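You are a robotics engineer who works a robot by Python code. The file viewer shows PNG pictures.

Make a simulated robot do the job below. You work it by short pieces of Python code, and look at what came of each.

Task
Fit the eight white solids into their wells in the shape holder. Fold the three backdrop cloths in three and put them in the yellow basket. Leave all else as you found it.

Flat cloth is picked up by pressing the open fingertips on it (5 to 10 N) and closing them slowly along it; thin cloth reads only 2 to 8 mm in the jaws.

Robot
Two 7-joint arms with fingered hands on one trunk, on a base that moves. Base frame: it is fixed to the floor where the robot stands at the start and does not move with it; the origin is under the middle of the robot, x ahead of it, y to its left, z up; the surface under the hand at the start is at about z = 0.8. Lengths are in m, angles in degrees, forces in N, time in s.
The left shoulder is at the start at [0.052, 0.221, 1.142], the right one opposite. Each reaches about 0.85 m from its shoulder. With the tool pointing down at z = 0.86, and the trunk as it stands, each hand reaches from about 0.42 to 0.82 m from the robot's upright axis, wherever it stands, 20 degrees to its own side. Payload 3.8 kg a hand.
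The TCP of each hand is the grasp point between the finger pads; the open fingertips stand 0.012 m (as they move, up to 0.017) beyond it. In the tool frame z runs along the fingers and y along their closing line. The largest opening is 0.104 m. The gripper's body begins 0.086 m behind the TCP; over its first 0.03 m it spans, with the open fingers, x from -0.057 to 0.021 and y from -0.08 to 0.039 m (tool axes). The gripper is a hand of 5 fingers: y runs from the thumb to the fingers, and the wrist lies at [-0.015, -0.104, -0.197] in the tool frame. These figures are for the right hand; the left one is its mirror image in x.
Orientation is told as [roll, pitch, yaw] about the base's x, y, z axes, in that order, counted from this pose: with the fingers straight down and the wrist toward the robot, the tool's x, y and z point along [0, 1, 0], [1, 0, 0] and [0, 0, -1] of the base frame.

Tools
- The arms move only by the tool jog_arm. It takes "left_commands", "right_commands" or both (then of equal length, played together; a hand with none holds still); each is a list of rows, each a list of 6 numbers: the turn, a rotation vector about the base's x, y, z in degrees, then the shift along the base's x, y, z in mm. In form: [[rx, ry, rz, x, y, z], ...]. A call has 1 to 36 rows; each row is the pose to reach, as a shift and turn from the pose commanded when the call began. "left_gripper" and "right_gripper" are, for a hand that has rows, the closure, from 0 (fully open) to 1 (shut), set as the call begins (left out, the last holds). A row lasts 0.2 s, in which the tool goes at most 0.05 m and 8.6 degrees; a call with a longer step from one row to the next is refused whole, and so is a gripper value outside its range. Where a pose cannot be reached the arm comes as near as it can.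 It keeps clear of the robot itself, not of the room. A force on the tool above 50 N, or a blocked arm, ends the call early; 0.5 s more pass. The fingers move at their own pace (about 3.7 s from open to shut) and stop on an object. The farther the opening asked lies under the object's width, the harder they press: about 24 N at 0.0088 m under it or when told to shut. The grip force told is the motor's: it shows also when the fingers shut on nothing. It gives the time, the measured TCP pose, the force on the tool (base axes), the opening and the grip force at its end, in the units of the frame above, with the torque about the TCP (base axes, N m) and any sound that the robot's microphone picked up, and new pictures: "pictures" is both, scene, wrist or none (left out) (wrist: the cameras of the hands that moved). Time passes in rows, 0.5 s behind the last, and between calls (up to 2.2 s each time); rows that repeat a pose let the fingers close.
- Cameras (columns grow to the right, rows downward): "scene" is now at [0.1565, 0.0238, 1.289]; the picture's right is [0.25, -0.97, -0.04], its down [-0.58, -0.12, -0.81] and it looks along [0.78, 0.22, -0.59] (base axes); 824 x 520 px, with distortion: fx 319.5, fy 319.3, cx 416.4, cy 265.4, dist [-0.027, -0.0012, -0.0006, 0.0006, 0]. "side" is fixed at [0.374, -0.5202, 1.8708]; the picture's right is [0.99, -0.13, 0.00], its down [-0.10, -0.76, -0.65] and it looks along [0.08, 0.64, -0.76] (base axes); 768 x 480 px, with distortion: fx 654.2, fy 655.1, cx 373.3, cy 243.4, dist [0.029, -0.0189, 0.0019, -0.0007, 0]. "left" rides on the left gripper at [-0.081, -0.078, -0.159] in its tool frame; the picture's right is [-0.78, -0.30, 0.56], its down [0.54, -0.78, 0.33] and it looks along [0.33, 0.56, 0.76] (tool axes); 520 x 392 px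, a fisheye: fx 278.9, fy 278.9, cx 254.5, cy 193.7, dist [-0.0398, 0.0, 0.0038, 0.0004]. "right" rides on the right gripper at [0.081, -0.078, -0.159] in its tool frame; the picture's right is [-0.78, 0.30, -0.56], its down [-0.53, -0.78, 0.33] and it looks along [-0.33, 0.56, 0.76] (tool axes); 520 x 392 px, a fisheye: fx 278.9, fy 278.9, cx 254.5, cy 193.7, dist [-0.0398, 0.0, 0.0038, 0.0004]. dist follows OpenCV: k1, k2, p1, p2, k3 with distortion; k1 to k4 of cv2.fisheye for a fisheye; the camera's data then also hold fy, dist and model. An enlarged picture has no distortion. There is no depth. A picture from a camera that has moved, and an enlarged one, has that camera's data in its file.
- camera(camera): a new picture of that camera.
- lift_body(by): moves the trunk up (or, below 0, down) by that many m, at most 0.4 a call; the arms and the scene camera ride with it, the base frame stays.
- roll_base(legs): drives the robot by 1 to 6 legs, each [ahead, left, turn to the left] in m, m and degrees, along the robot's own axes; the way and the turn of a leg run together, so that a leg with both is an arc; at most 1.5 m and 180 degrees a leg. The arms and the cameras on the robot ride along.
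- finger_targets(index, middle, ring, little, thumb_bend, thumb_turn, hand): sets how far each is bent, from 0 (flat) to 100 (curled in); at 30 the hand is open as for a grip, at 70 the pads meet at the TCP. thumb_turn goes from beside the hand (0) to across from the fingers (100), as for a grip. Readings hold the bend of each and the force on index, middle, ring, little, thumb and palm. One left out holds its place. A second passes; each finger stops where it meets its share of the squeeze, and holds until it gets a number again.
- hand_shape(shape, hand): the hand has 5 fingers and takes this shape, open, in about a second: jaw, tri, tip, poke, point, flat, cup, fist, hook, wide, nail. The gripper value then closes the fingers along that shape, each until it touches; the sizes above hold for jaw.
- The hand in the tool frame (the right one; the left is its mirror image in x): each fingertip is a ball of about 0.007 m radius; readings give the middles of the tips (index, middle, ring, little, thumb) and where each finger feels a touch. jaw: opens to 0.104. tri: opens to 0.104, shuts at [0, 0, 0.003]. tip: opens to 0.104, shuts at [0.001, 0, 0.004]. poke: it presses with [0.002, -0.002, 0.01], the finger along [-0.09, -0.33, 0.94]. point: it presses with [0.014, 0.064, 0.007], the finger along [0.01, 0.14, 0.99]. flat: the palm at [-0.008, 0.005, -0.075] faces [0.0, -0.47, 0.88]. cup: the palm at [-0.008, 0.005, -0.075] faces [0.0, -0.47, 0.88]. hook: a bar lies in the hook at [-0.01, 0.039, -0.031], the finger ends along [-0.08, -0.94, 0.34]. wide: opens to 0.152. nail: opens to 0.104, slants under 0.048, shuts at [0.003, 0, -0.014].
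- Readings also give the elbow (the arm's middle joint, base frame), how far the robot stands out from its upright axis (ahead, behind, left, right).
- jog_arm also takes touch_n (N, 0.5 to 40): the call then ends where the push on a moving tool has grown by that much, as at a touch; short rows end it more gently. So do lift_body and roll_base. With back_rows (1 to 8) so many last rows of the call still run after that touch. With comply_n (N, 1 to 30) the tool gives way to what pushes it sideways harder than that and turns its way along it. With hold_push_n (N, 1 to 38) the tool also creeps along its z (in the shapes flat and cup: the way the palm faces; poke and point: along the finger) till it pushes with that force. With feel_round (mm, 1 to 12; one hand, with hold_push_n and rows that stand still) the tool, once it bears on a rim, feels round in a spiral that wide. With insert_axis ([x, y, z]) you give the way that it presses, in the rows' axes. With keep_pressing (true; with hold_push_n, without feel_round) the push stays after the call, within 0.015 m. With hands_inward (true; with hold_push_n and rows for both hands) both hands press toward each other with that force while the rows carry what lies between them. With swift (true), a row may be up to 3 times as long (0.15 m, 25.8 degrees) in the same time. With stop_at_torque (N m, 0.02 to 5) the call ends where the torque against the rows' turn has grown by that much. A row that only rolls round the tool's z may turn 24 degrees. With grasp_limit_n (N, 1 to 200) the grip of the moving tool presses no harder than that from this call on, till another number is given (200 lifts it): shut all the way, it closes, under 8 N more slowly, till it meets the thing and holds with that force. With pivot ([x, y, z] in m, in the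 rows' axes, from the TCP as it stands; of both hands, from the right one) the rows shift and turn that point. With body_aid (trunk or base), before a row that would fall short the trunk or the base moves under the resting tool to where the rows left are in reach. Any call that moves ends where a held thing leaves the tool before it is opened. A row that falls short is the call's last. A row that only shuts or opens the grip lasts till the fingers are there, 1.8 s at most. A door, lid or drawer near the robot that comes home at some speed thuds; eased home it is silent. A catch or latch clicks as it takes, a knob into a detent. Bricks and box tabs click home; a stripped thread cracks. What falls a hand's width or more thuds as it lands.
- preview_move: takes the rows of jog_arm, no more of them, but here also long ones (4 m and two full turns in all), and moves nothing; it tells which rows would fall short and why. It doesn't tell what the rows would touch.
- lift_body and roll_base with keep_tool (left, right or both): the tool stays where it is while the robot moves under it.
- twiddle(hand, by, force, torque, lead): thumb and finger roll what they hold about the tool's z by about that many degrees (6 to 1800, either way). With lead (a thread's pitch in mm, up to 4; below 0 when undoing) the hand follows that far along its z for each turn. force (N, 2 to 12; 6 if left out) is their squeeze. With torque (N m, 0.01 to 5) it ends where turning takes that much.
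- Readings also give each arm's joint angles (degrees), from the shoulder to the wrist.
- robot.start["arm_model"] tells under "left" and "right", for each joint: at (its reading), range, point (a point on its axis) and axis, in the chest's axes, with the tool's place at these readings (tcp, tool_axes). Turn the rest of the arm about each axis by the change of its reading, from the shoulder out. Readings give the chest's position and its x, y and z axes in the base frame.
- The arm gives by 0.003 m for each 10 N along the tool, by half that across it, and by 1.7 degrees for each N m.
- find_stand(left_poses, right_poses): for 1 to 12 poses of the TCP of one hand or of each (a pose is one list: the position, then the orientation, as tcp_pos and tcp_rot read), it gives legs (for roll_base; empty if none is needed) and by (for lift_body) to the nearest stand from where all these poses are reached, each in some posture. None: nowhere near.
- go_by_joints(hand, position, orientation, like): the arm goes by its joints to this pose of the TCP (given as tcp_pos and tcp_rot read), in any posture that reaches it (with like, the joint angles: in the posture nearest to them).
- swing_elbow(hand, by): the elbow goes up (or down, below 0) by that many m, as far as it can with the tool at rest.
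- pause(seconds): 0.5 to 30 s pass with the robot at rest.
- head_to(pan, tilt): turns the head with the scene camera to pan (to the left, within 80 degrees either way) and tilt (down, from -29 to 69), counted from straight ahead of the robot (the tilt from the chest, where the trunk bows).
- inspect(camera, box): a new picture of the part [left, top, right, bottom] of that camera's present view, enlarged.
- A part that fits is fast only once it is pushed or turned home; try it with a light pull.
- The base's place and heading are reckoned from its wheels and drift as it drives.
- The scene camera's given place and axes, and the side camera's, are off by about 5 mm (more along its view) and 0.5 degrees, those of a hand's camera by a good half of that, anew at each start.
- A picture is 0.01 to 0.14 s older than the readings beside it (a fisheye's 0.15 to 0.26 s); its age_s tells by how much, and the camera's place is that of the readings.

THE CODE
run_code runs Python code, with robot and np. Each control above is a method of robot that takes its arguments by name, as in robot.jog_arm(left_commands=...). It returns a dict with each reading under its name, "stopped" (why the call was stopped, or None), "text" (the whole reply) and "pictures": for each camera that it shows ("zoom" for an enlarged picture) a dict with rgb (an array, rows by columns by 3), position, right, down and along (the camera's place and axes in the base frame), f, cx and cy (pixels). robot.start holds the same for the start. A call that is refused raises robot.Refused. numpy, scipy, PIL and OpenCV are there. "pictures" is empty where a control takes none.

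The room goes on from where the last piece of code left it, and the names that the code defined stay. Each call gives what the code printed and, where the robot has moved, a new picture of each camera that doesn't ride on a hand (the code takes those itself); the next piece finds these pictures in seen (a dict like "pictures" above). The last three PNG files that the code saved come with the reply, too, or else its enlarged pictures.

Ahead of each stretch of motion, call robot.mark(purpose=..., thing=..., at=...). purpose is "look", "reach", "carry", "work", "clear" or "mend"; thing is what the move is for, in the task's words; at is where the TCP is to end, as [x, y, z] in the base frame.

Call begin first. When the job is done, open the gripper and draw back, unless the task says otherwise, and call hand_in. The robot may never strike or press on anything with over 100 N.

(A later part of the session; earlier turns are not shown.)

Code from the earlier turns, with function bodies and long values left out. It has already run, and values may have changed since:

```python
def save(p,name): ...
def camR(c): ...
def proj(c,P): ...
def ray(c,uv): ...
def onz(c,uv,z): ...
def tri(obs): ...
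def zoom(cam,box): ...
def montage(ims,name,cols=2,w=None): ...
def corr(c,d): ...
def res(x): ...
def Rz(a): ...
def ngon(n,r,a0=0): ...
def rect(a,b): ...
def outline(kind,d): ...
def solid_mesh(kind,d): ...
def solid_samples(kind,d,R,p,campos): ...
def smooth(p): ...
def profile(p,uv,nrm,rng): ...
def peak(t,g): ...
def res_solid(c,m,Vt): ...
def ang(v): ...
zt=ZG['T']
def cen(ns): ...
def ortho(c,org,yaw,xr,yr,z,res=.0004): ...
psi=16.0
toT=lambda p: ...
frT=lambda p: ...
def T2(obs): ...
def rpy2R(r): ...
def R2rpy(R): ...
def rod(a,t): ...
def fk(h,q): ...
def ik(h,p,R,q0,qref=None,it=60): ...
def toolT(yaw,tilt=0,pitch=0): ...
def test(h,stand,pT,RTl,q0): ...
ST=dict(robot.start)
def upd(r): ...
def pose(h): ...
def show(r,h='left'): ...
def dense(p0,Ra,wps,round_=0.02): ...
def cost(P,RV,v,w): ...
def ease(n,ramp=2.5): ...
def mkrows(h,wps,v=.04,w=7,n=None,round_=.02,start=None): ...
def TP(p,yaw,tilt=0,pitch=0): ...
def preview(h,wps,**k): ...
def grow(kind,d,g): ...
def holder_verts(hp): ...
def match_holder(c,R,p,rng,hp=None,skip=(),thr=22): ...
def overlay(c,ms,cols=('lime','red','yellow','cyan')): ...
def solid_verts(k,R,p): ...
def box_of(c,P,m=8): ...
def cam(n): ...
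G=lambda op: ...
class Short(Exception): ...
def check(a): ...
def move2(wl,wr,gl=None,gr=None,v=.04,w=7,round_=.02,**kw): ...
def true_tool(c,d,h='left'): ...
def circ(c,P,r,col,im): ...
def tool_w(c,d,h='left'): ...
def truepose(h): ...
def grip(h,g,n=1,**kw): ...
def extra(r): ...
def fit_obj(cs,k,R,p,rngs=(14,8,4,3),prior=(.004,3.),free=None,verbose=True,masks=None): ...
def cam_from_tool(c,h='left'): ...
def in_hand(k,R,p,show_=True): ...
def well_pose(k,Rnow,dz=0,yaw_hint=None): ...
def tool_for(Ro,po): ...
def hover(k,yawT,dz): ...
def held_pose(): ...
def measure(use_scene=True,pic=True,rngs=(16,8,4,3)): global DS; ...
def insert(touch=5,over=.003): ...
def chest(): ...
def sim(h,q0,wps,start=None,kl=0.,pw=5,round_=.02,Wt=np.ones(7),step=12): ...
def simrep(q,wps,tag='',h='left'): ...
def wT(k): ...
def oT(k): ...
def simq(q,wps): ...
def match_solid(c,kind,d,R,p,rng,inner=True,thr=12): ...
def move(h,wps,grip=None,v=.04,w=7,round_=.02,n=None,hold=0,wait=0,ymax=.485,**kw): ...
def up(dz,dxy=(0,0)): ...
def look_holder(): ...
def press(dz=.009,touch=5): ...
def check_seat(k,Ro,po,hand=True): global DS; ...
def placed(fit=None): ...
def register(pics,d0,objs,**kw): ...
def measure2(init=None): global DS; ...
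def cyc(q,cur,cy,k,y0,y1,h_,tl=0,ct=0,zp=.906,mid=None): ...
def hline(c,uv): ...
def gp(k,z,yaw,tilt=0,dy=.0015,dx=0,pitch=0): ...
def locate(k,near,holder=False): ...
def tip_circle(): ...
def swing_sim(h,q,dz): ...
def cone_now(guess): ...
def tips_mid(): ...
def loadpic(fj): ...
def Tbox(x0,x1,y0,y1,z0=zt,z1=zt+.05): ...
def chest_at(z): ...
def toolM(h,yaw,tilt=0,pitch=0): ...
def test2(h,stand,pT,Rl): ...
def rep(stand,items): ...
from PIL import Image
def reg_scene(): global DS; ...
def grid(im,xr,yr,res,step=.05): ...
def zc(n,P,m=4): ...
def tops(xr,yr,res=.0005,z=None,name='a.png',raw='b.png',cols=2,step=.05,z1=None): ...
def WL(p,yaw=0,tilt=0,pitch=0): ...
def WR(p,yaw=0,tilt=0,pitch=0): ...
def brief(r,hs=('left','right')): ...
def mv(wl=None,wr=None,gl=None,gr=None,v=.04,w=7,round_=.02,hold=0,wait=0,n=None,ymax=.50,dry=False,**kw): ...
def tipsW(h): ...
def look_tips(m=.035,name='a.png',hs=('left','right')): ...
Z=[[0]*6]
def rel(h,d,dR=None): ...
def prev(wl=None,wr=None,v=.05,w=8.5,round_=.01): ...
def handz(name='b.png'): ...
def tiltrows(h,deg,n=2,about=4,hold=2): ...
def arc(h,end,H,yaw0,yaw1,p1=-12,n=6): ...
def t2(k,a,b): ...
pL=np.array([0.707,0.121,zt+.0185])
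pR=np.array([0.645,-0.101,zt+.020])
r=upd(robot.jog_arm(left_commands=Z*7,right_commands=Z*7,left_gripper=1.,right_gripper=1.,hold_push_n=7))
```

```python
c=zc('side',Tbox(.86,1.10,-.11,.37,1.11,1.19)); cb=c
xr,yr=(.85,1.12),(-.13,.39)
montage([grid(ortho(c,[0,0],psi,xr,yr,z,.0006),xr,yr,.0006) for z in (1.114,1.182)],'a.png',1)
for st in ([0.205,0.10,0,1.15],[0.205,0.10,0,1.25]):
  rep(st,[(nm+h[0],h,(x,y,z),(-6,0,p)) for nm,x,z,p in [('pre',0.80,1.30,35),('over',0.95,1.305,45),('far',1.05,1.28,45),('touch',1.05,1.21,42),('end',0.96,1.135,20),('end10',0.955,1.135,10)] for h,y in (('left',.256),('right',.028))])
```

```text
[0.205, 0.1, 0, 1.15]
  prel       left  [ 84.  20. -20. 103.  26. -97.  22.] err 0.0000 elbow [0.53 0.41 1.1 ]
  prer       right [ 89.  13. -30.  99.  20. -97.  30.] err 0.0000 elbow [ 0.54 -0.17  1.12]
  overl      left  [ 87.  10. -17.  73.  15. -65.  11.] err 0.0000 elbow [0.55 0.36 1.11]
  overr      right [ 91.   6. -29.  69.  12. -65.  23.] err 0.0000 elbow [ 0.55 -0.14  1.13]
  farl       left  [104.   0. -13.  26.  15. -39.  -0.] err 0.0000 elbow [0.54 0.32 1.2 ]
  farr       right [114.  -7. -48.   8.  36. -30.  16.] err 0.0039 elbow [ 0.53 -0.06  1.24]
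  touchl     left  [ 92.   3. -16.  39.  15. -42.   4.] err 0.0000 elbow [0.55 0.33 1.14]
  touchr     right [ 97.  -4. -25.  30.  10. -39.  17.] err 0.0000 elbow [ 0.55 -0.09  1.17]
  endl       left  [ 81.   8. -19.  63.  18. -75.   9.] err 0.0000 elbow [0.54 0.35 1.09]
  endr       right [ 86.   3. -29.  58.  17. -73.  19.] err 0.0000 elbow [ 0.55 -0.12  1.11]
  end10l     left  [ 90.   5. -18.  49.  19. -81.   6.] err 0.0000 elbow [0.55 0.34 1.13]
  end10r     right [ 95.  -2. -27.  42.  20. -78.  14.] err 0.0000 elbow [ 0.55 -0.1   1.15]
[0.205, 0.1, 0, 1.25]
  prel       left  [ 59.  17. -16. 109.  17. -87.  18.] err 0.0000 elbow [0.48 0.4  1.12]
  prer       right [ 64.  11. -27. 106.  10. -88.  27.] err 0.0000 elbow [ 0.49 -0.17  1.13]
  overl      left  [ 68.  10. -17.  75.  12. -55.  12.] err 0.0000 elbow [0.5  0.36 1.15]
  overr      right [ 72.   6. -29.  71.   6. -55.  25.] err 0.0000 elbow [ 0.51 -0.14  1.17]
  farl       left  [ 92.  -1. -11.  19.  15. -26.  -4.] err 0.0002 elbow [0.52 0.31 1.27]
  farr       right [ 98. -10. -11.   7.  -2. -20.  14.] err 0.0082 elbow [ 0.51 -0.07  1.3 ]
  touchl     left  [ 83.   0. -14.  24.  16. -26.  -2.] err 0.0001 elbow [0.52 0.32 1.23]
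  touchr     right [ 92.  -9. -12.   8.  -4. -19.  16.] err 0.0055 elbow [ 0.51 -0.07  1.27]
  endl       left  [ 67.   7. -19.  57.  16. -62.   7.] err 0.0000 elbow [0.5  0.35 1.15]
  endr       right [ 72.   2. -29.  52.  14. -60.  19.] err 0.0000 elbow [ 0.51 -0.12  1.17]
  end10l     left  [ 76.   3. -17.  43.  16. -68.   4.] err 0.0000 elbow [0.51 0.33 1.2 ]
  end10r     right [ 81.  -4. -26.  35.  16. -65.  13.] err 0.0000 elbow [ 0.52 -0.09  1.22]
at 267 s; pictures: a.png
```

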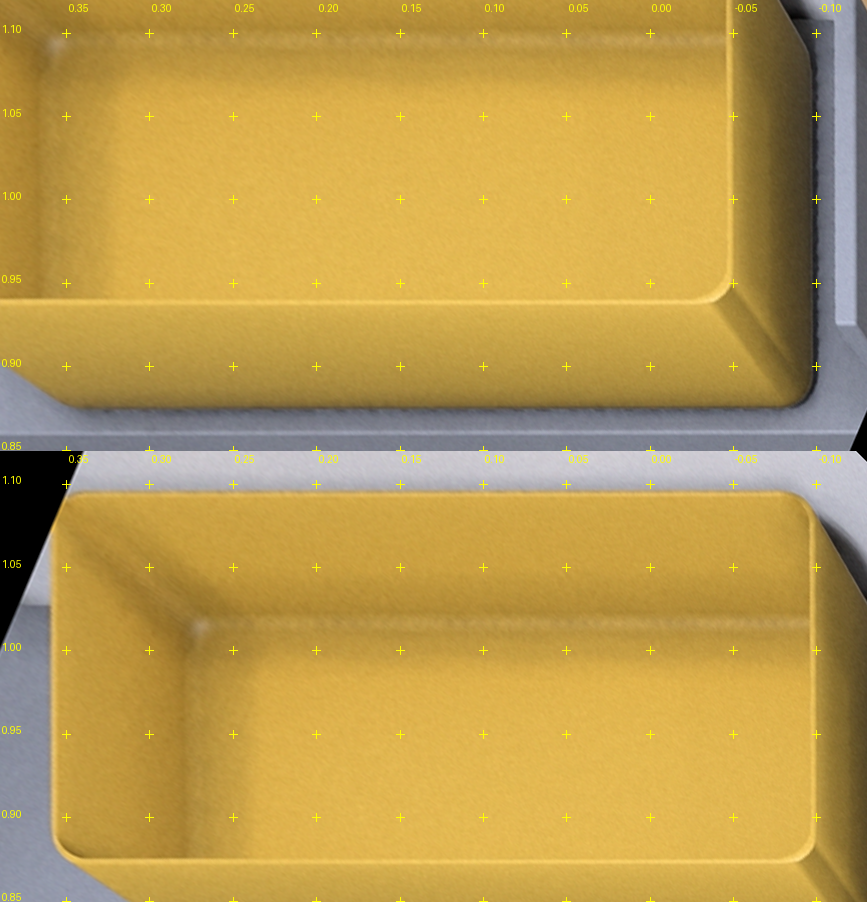

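```python
robot.mark(purpose='work',thing='purple backdrop cloth (second fold)',at=frT([0.69,0.15,1.0]).tolist())
pl=toT(truepose('left')[0]); pr=toT(truepose('right')[0]); D=np.linalg.norm(pl-pr); print(D)
def pair(xc,yc,z,ang,D,yin,pitch,dz=0):
    u=np.array([-np.sin(np.radians(ang)),np.cos(np.radians(ang)),0])*D/2; c=np.array([xc,yc,z])
    return WL(c+u+[0,0,dz],ang-yin,0,pitch),WR(c-u-[0,0,dz],-ang-yin,0,pitch)
def pmove(lst,**kw):
    ps=[pair(*a) for a in lst]; return mv([p[0] for p in ps],[p[1] for p in ps],**kw)
r=pmove([(0.676,0.009,0.91,-15.5,D,5,1),(0.69,0.03,1.0,-7,D,6,14)],v=.018,w=4,round_=.012)
P=Tbox(.62,.76,-.17,.21,.88,1.01); c1=zc('scene',P); c2=zc('side',P)
montage([c1['rgb'],c2['rgb']],'a.png'); montage([cam('left')['rgb'],cam('right')['rgb']],'b.png')
```

```text
0.228195280845128
t 269.9 stop None
  l T [0.7047 0.1448 0.9949] rpy [  0. -14. -13.] F [-0.2  0.2  0.2] op 0.0 grip 23.9 ff [0.0, 0.0, 0.1, 0.0, 0.1, 0.0] q [ 65  32 -46 107  33 -79  38] elb [0.38 0.42 1.01]
  r T [ 0.677  -0.084   0.9954] rpy [ -0. -14.  -1.] F [-0.1 -0.5  0. ] op 0.0 grip 24.1 ff [0.0, 0.0, 0.0, 0.0, 0.0, 0.1] q [ 48  26 -26 118  16 -96  35] elb [ 0.35 -0.27  0.95]
at 273 s; pictures: scene, side, a.png, b.png
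```

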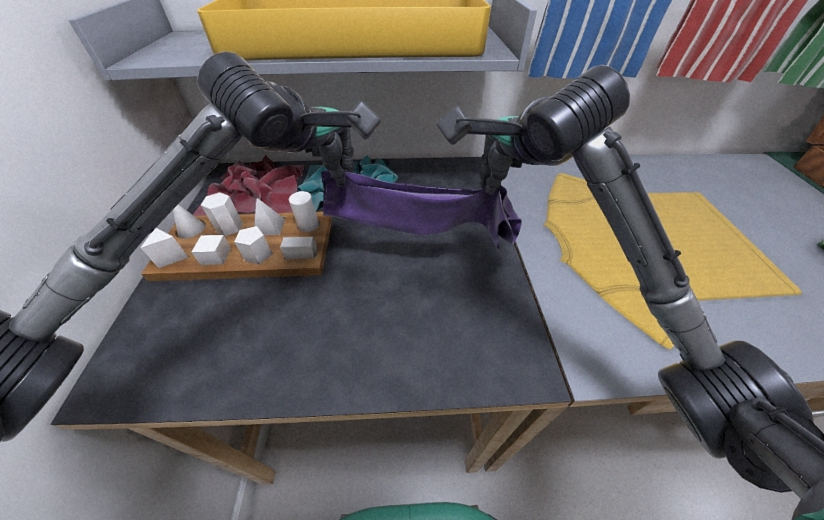

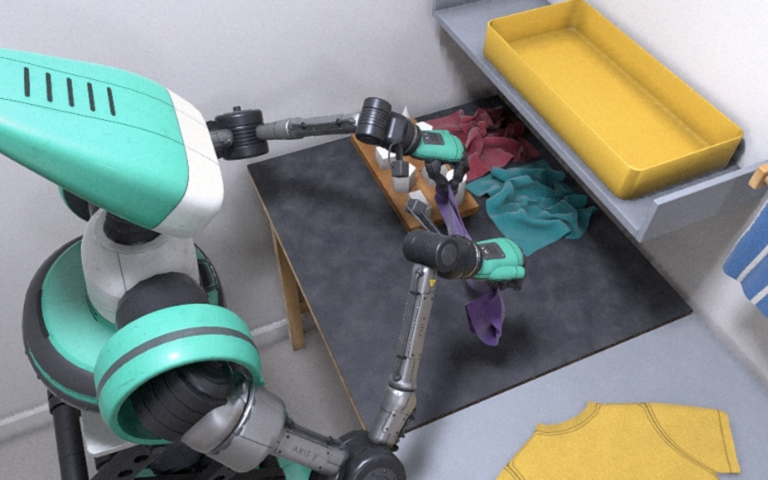

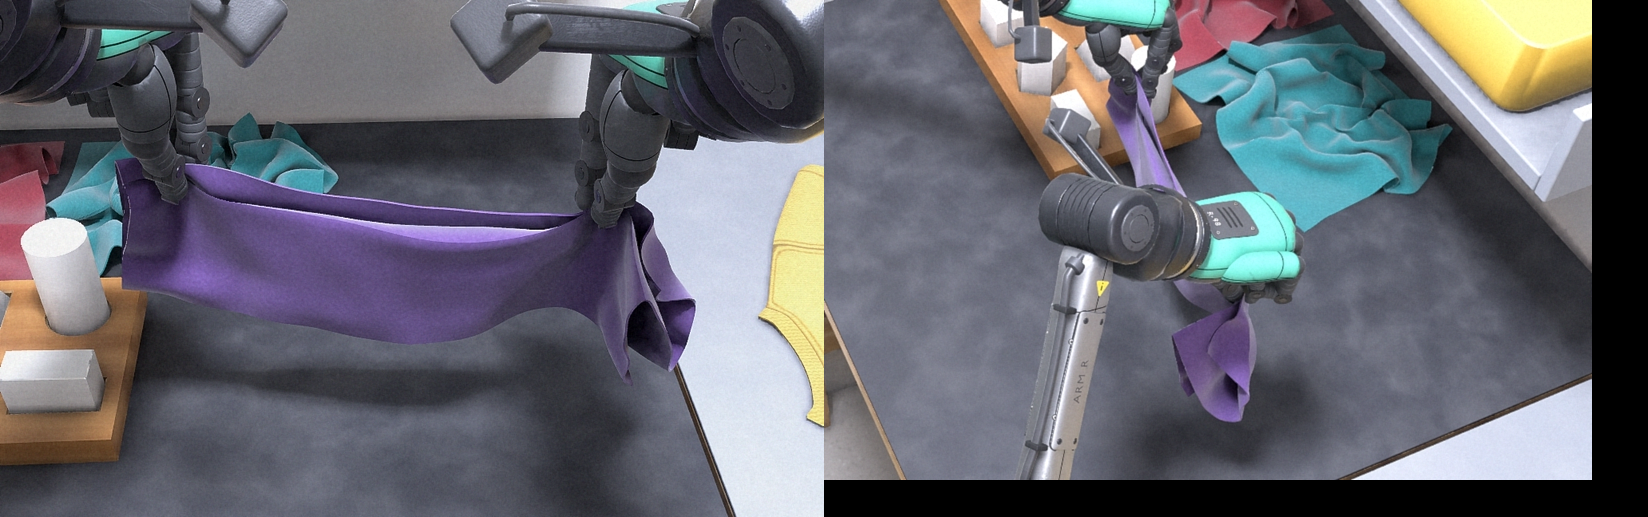

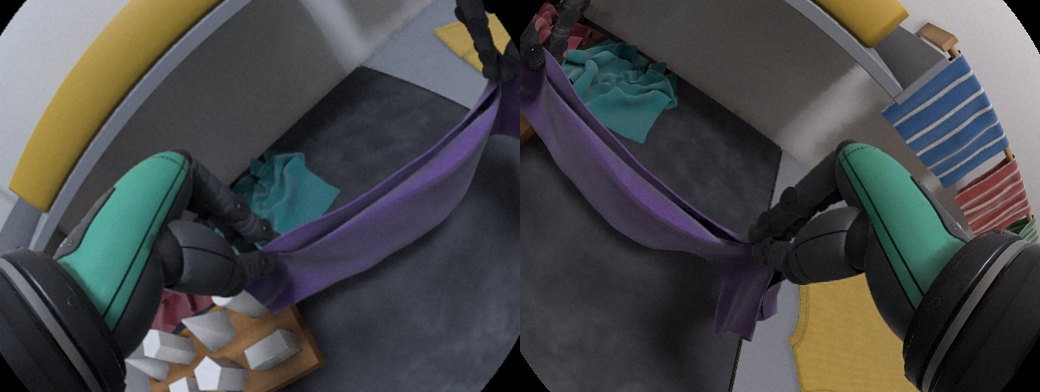

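```python
P=Tbox(.62,.74,-.17,-.05,.88,1.0); c1=zc('scene',P); c2=zc('side',P); c3=zoom('right',[130,200,310,360])
P=Tbox(.66,.76,.10,.21,.88,1.0); c4=zc('scene',P)
montage([c1['rgb'],c2['rgb'],c3['rgb'],c4['rgb']],'a.png')
```

```text
at 276 s; pictures: a.png
```

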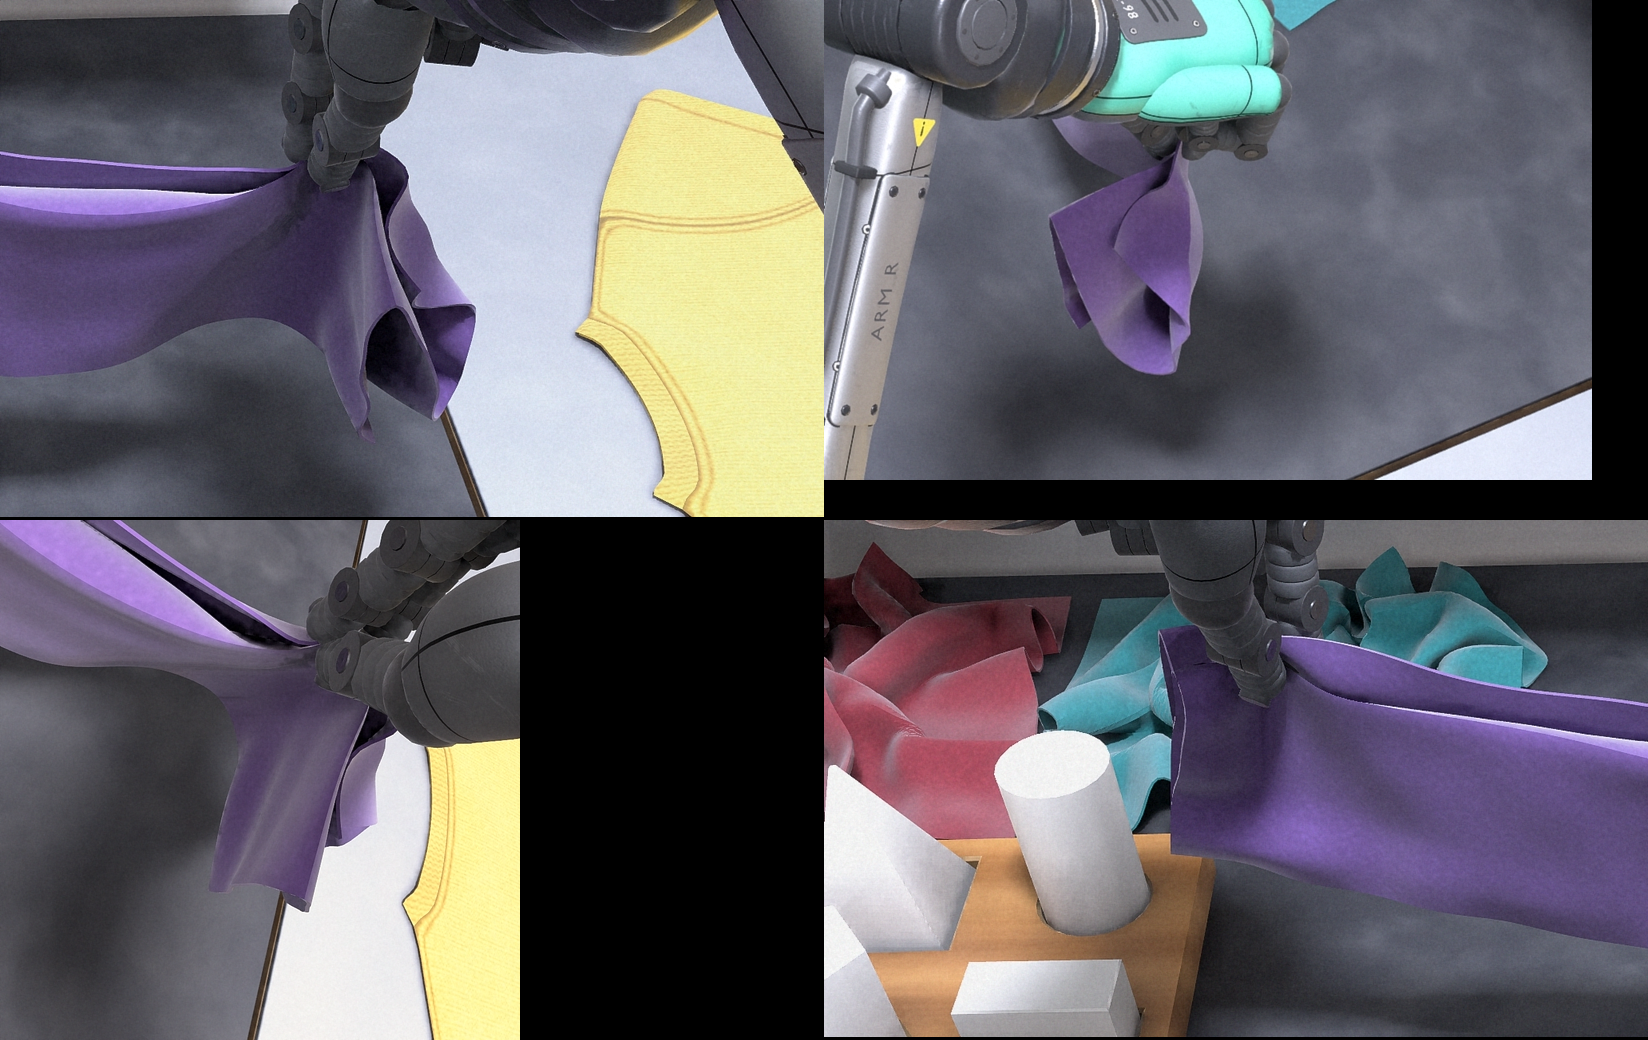

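```python
robot.mark(purpose='mend',thing='purple backdrop cloth (drooping right end)',at=frT([0.64,0.14,0.832]).tolist())
r=pmove([(0.775,-0.04,0.935,0,D,6,18),(0.755,-0.028,0.895,0,D,6,18),(0.685,0.008,0.855,0,D,6,18),(0.64,0.026,0.833,0,D,6,18)],v=.02,w=4,round_=.008)
cs=tops((0.58,0.80),(-0.22,0.21),.0005,z=zt+.006,z1=zt+.04); montage([cam('left')['rgb'],cam('right')['rgb']],'c.png')
```

```text
t 280.2 stop None
  l T [0.64   0.1397 0.8334] rpy [  0. -18.  -6.] F [0.4 0.1 0.4] op 0.0 grip 24.2 ff [0.0, 0.0, 0.0, 0.1, 0.0, 0.0] q [ 43  38 -57 117   3 -70  60] elb [0.31 0.44 0.95]
  r T [ 0.6396 -0.0881  0.8328] rpy [ -0. -18.   6.] F [-0.2  0.1  0.2] op 0.0 grip 23.8 ff [0.0, 0.0, 0.0, 0.0, 0.1, 0.0] q [ 17  32 -25 122   6 -64  34] elb [ 0.23 -0.3   0.89]
at 280 s; pictures: scene, side, a.png, b.png, c.png
```

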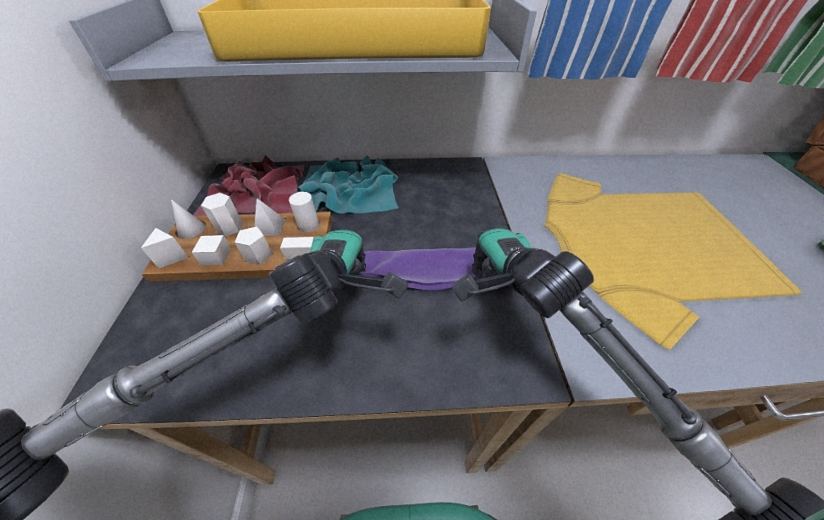

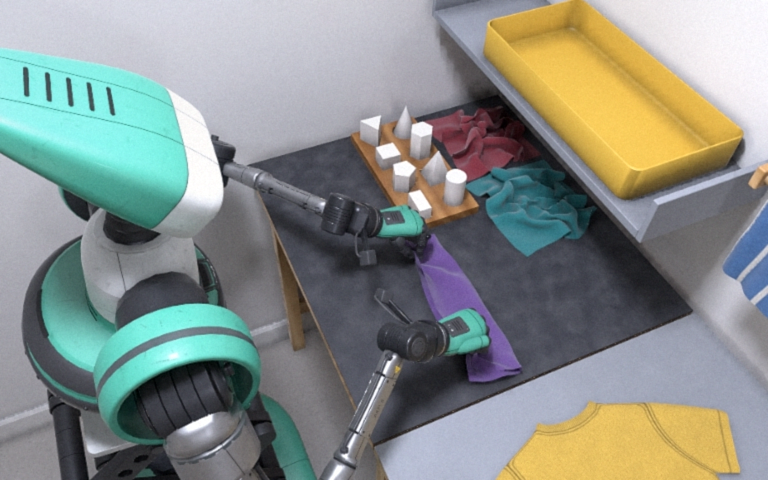

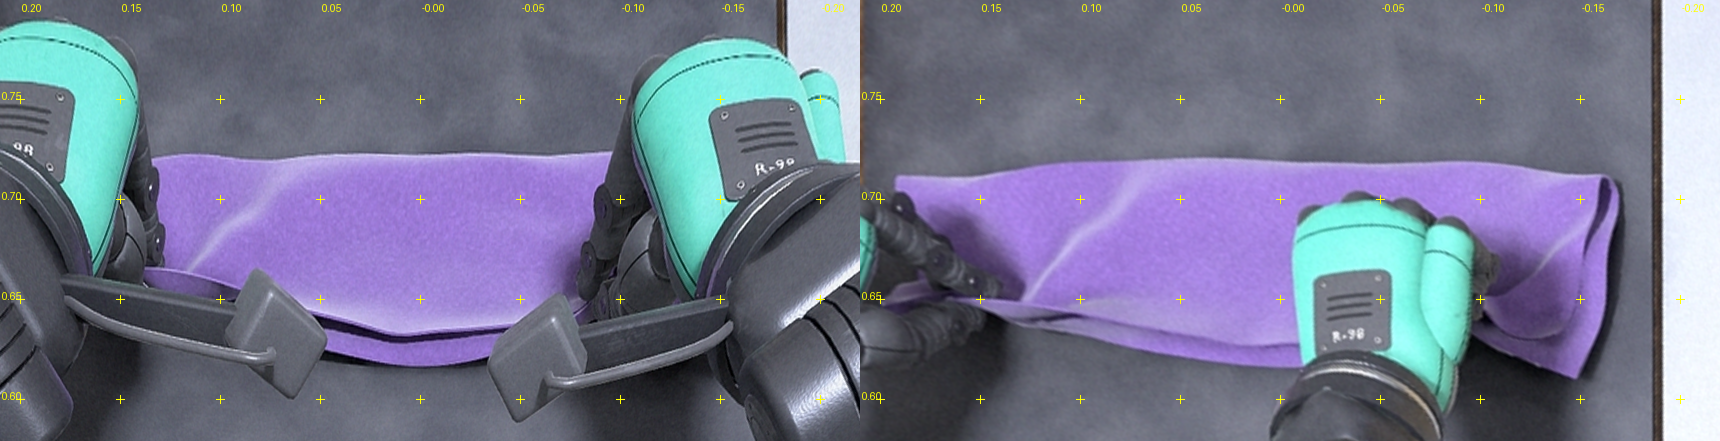

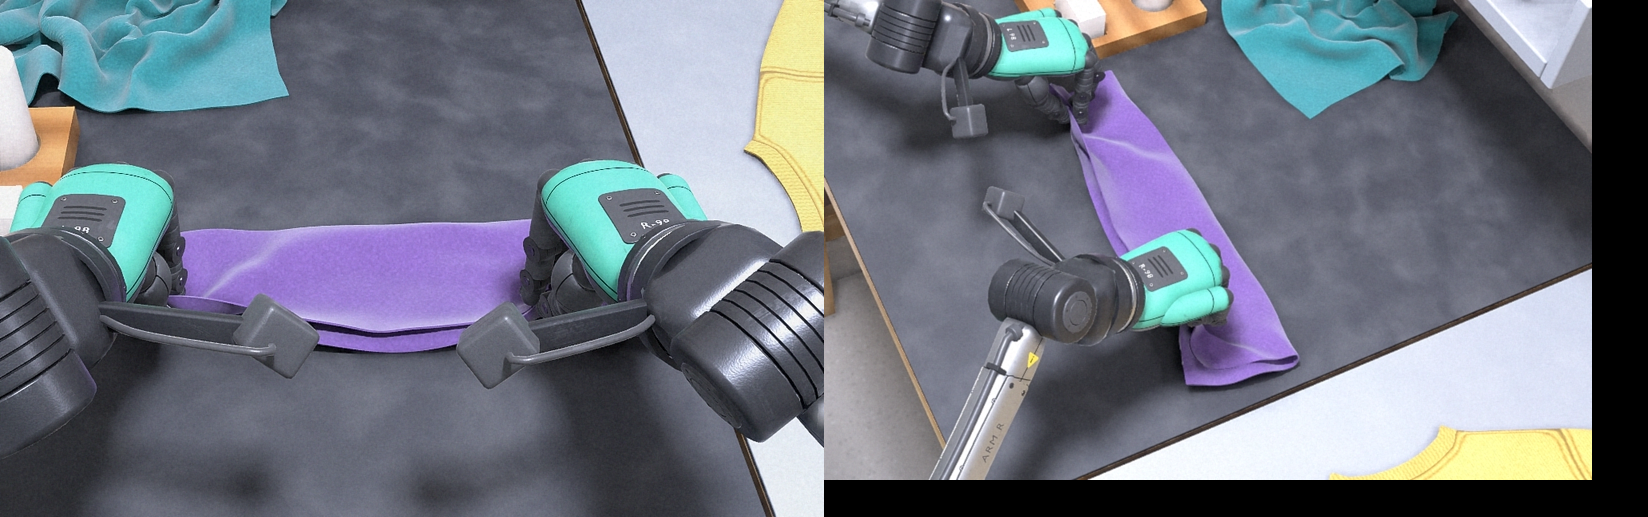

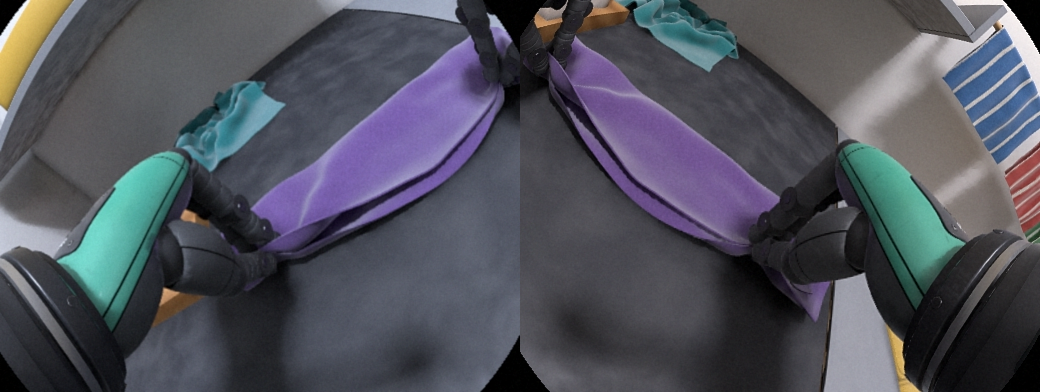

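```python
c1=zc('side',Tbox(.60,.73,-.18,-.09,zt,zt+.03)); c2=zc('side',Tbox(.60,.73,.11,.21,zt,zt+.03)); montage([c1['rgb'],c2['rgb'],zoom('right',[200,190,360,340])['rgb'],zoom('left',[180,180,340,330])['rgb']],'a.png')
```

```text
at 280 s; pictures: a.png
```

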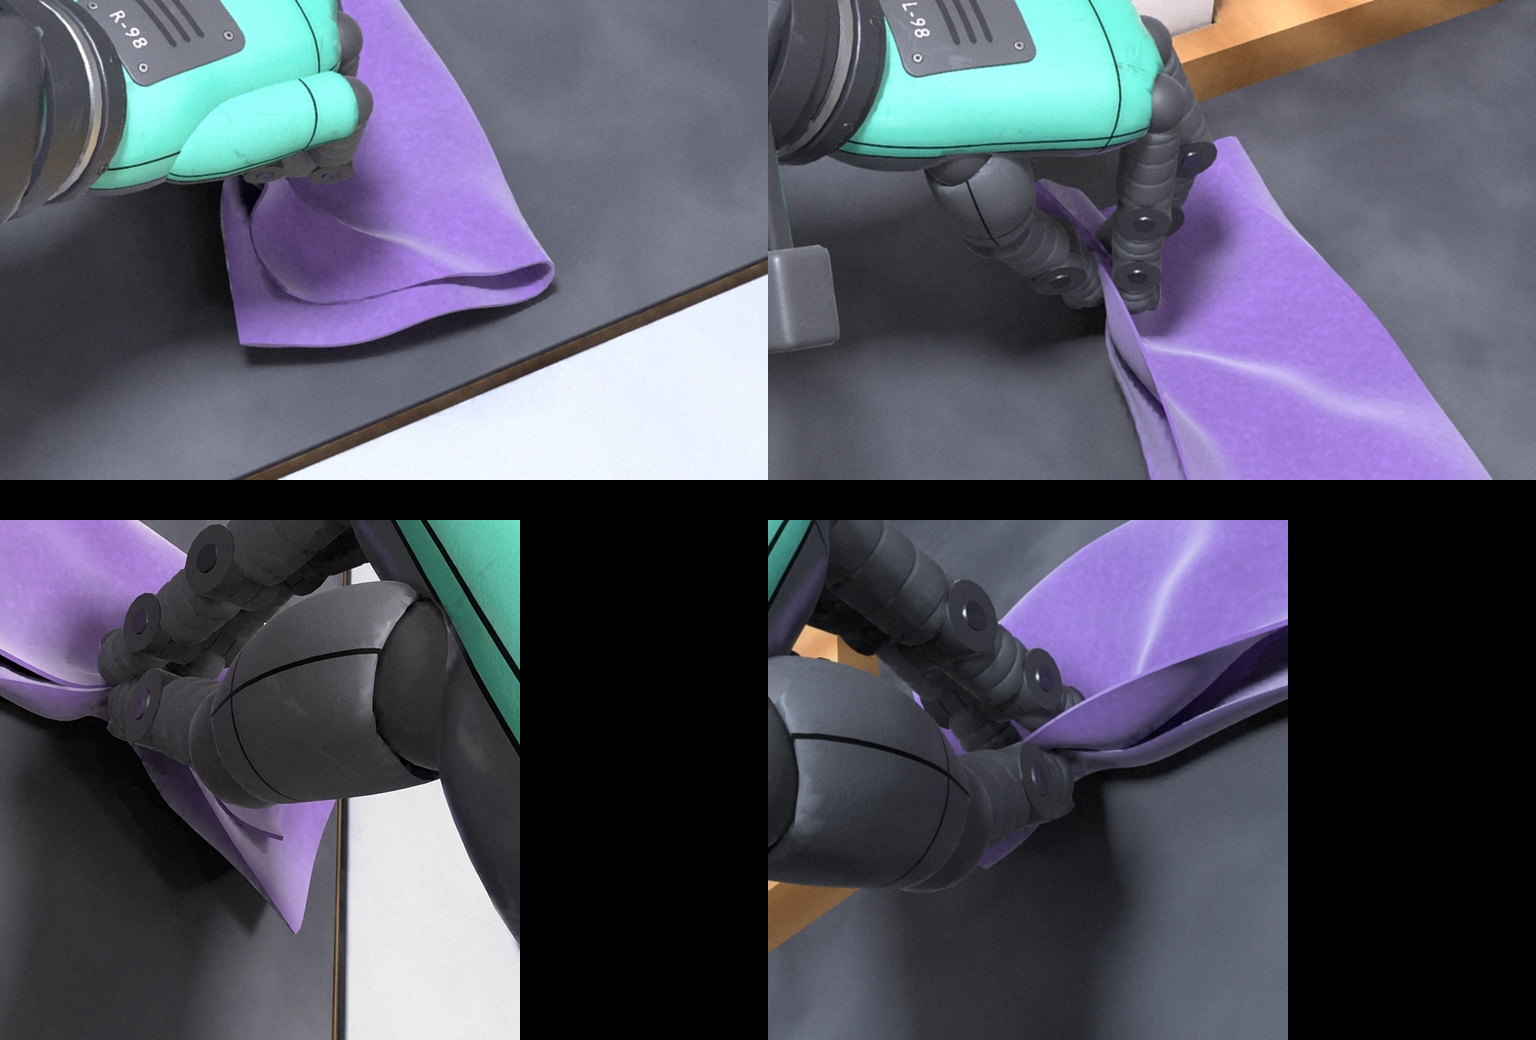

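```python
robot.mark(purpose='mend',thing='purple backdrop cloth (regrip nearer the right end)',at=frT([0.63,-0.122,0.85]).tolist())
r=mv(None,[WR((0.638,-0.092,0.855),-4,0,12),WR((0.630,-0.122,0.858),4,0,2)],gr=G(.038),wait=4,v=.014,w=4,round_=.006)
cs=tops((0.58,0.75),(-0.19,-0.03),.00022,z=zt+.01,z1=zt+.04,step=.02); Image.fromarray(zoom('right',[150,150,380,340])['rgb']).save('c.png')
```

```text
t 283.8 stop None
  r T [ 0.6305 -0.122   0.8584] rpy [ 0. -2. -4.] F [-0.2 -0.2  0.1] op 0.0377 grip 0.0 ff [0.0, 0.0, 0.0, 0.0, 0.0, 0.0] q [ 27  30 -21 119  16 -89  34] elb [ 0.27 -0.29  0.9 ]
at 284 s; pictures: scene, side, a.png, b.png, c.png
```

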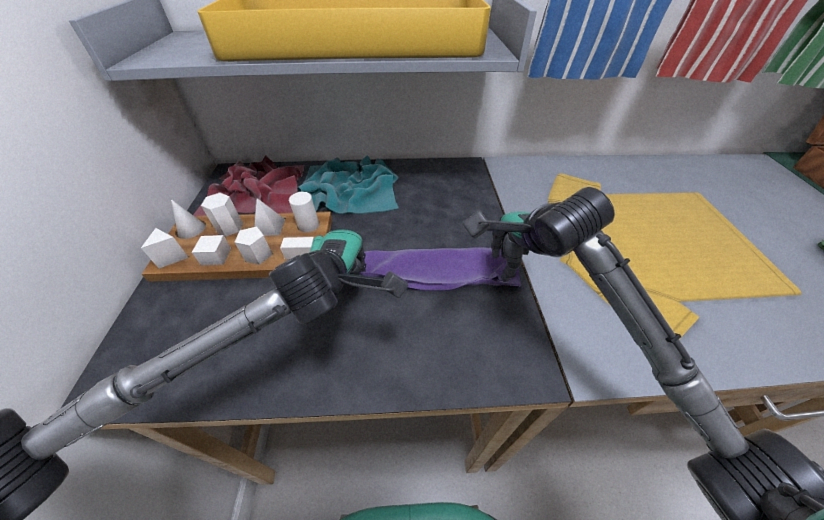

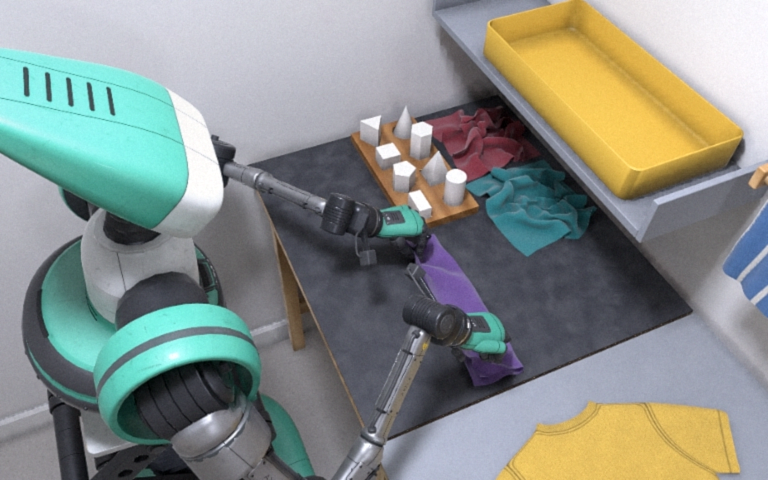

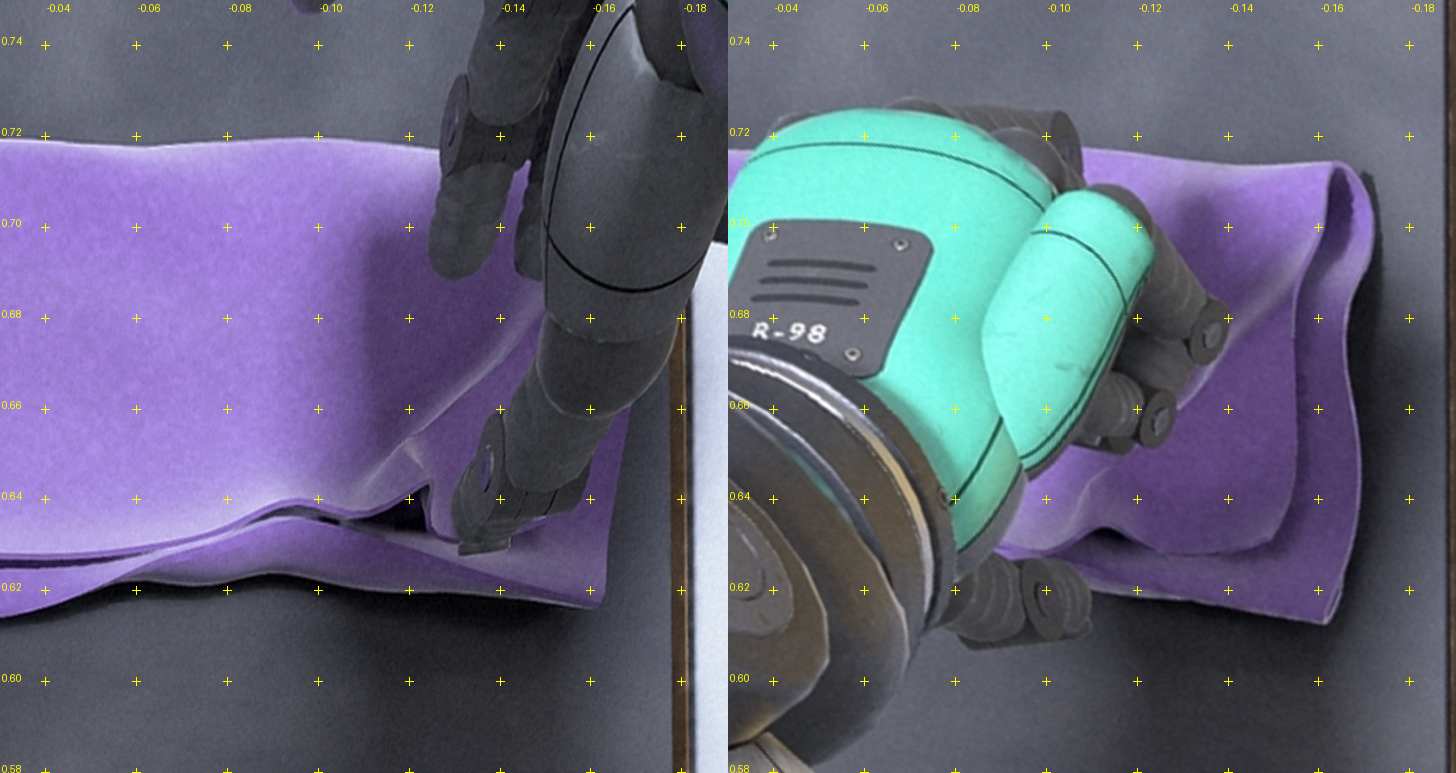

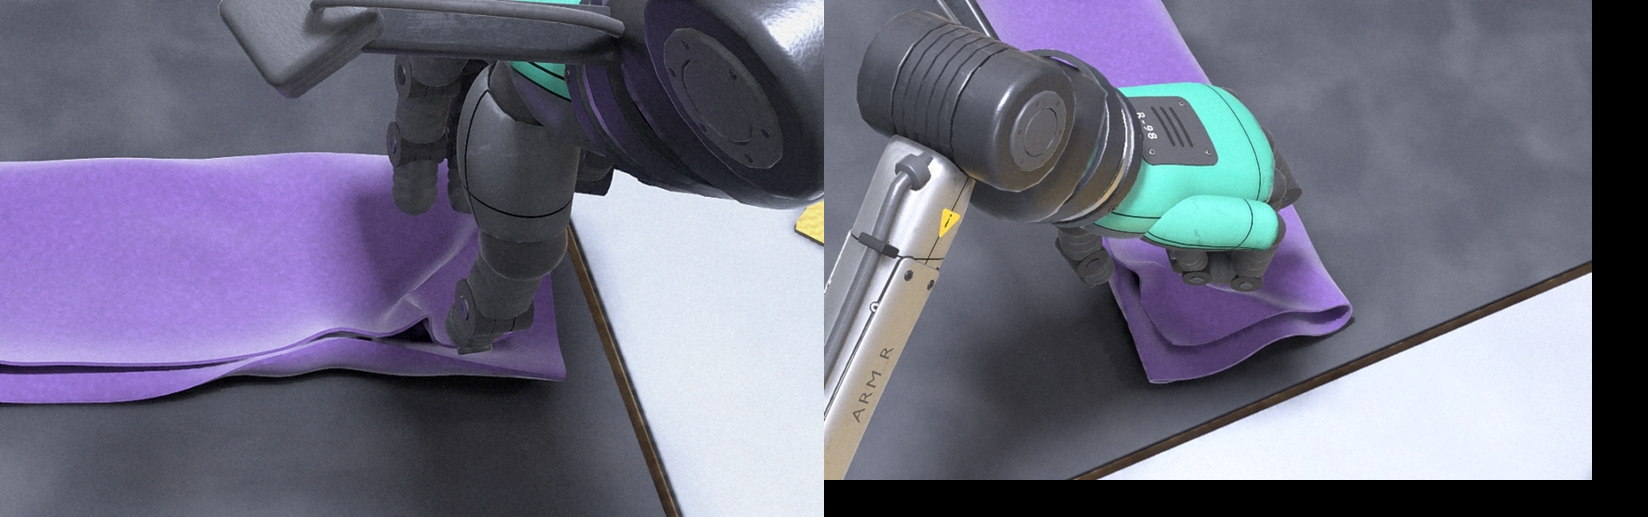

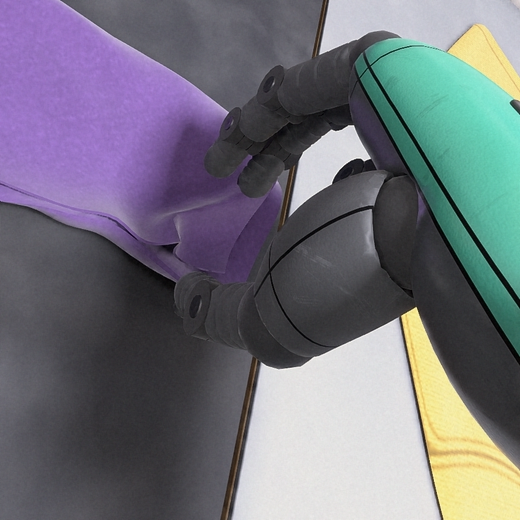

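```python
r=mv(None,[WR((0.627,-0.133,zt+.034),4,0,2),WR((0.627,-0.133,zt+.017),4,0,2)],gr=G(.029),v=.014,round_=.004)
r=upd(robot.jog_arm(right_commands=Z*3,hold_push_n=7)); brief(r,['right'])
look_tips(hs=('right',)); handz()
```

```text
t 285.3 stop None
  r T [ 0.6271 -0.1336  0.8185] rpy [-0. -2. -4.] F [-0.4 -0.1  0.1] op 0.0283 grip 0.0 ff [0.0, 0.0, 0.0, 0.1, 0.0, 0.0] q [ 23  32 -22 117  15 -82  35] elb [ 0.25 -0.3   0.9 ]
t 286.4 stop None
  r T [ 0.6273 -0.1328  0.8158] rpy [-0. -2. -4.] F [-1.1 -0.2  7.4] op 0.0283 grip 0.1 ff [0.0, 0.1, 0.0, 0.0, 0.1, 0.1] q [ 22  32 -22 117  14 -82  35] elb [ 0.25 -0.3   0.9 ]
at 287 s; pictures: scene, side, a.png, b.png
```

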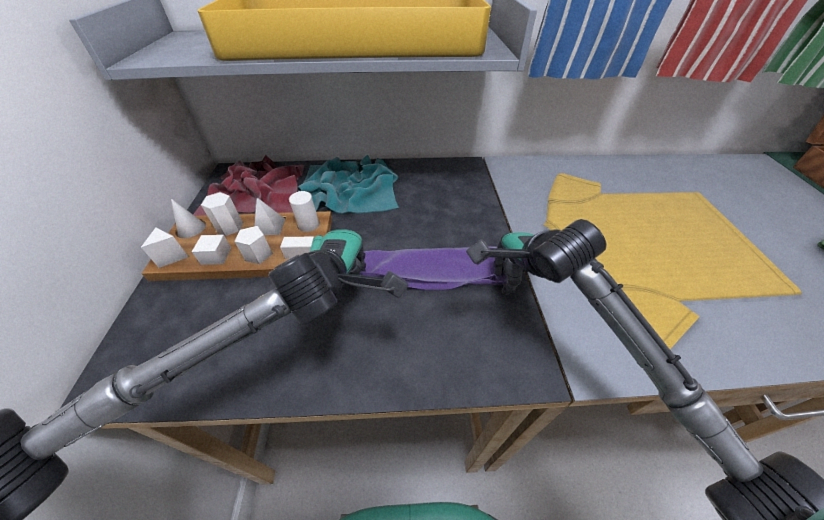

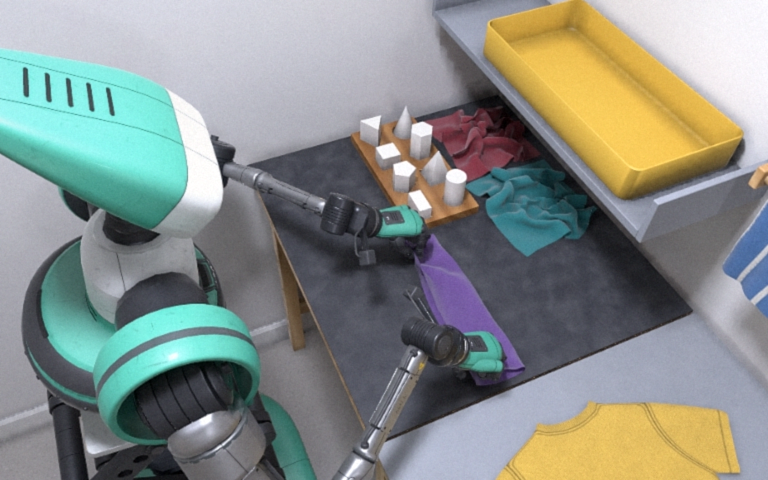

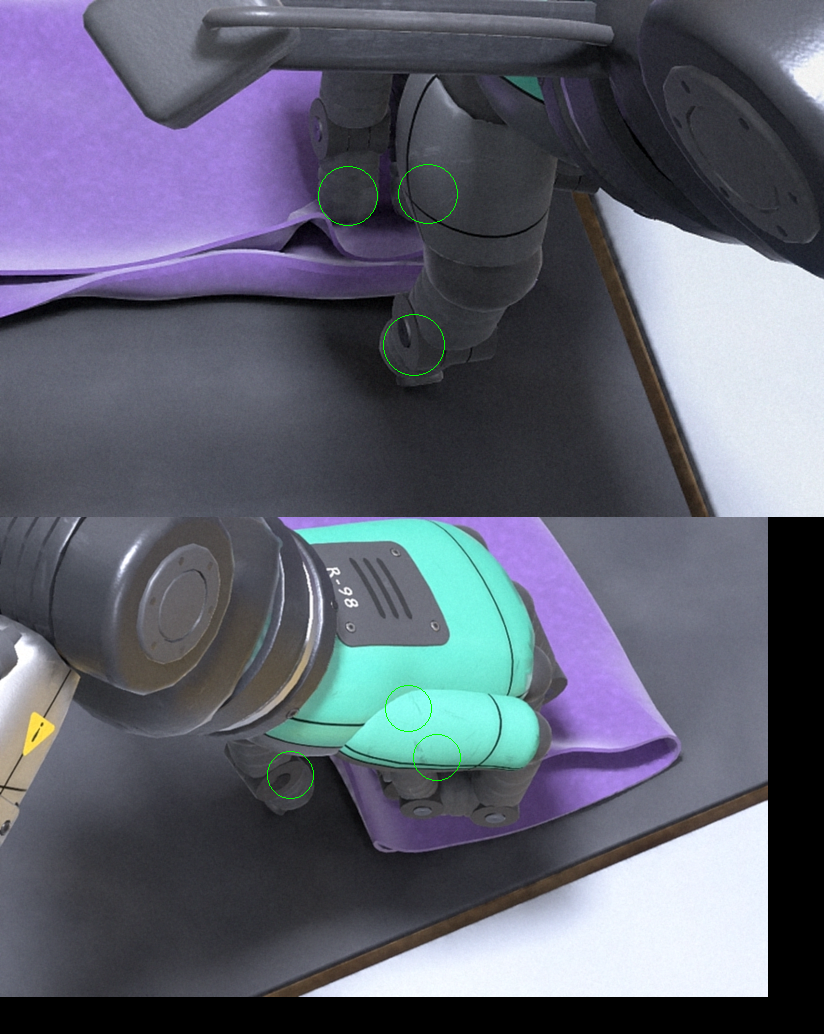

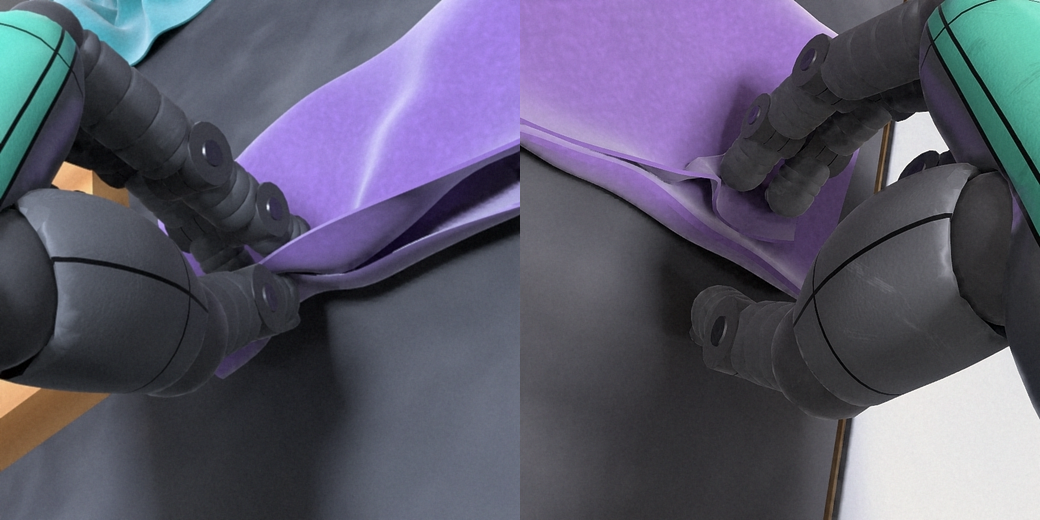

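```python
r=upd(robot.jog_arm(right_commands=Z*6,right_gripper=1.,hold_push_n=7)); brief(r,['right']); print(ST['right_fingertips'])
look_tips(hs=('right',)); handz()
```

```text
t 289.7 stop None
  r T [ 0.6268 -0.1322  0.817 ] rpy [-0. -2. -4.] F [-1.1  0.   7.2] op 0.0 grip 24.1 ff [0.0, 0.1, 0.0, 0.0, 0.0, 0.0] q [ 22  32 -22 117  14 -82  35] elb [ 0.25 -0.3   0.9 ]
[[0.0088, -0.0004, 0.0029], [-0.0072, 0.0046, 0.0033], [-0.0258, -0.0048, -0.0649], [-0.0375, -0.0052, -0.0706], [-0.0005, -0.0084, 0.0041]]
at 290 s; pictures: scene, side, a.png, b.png
```

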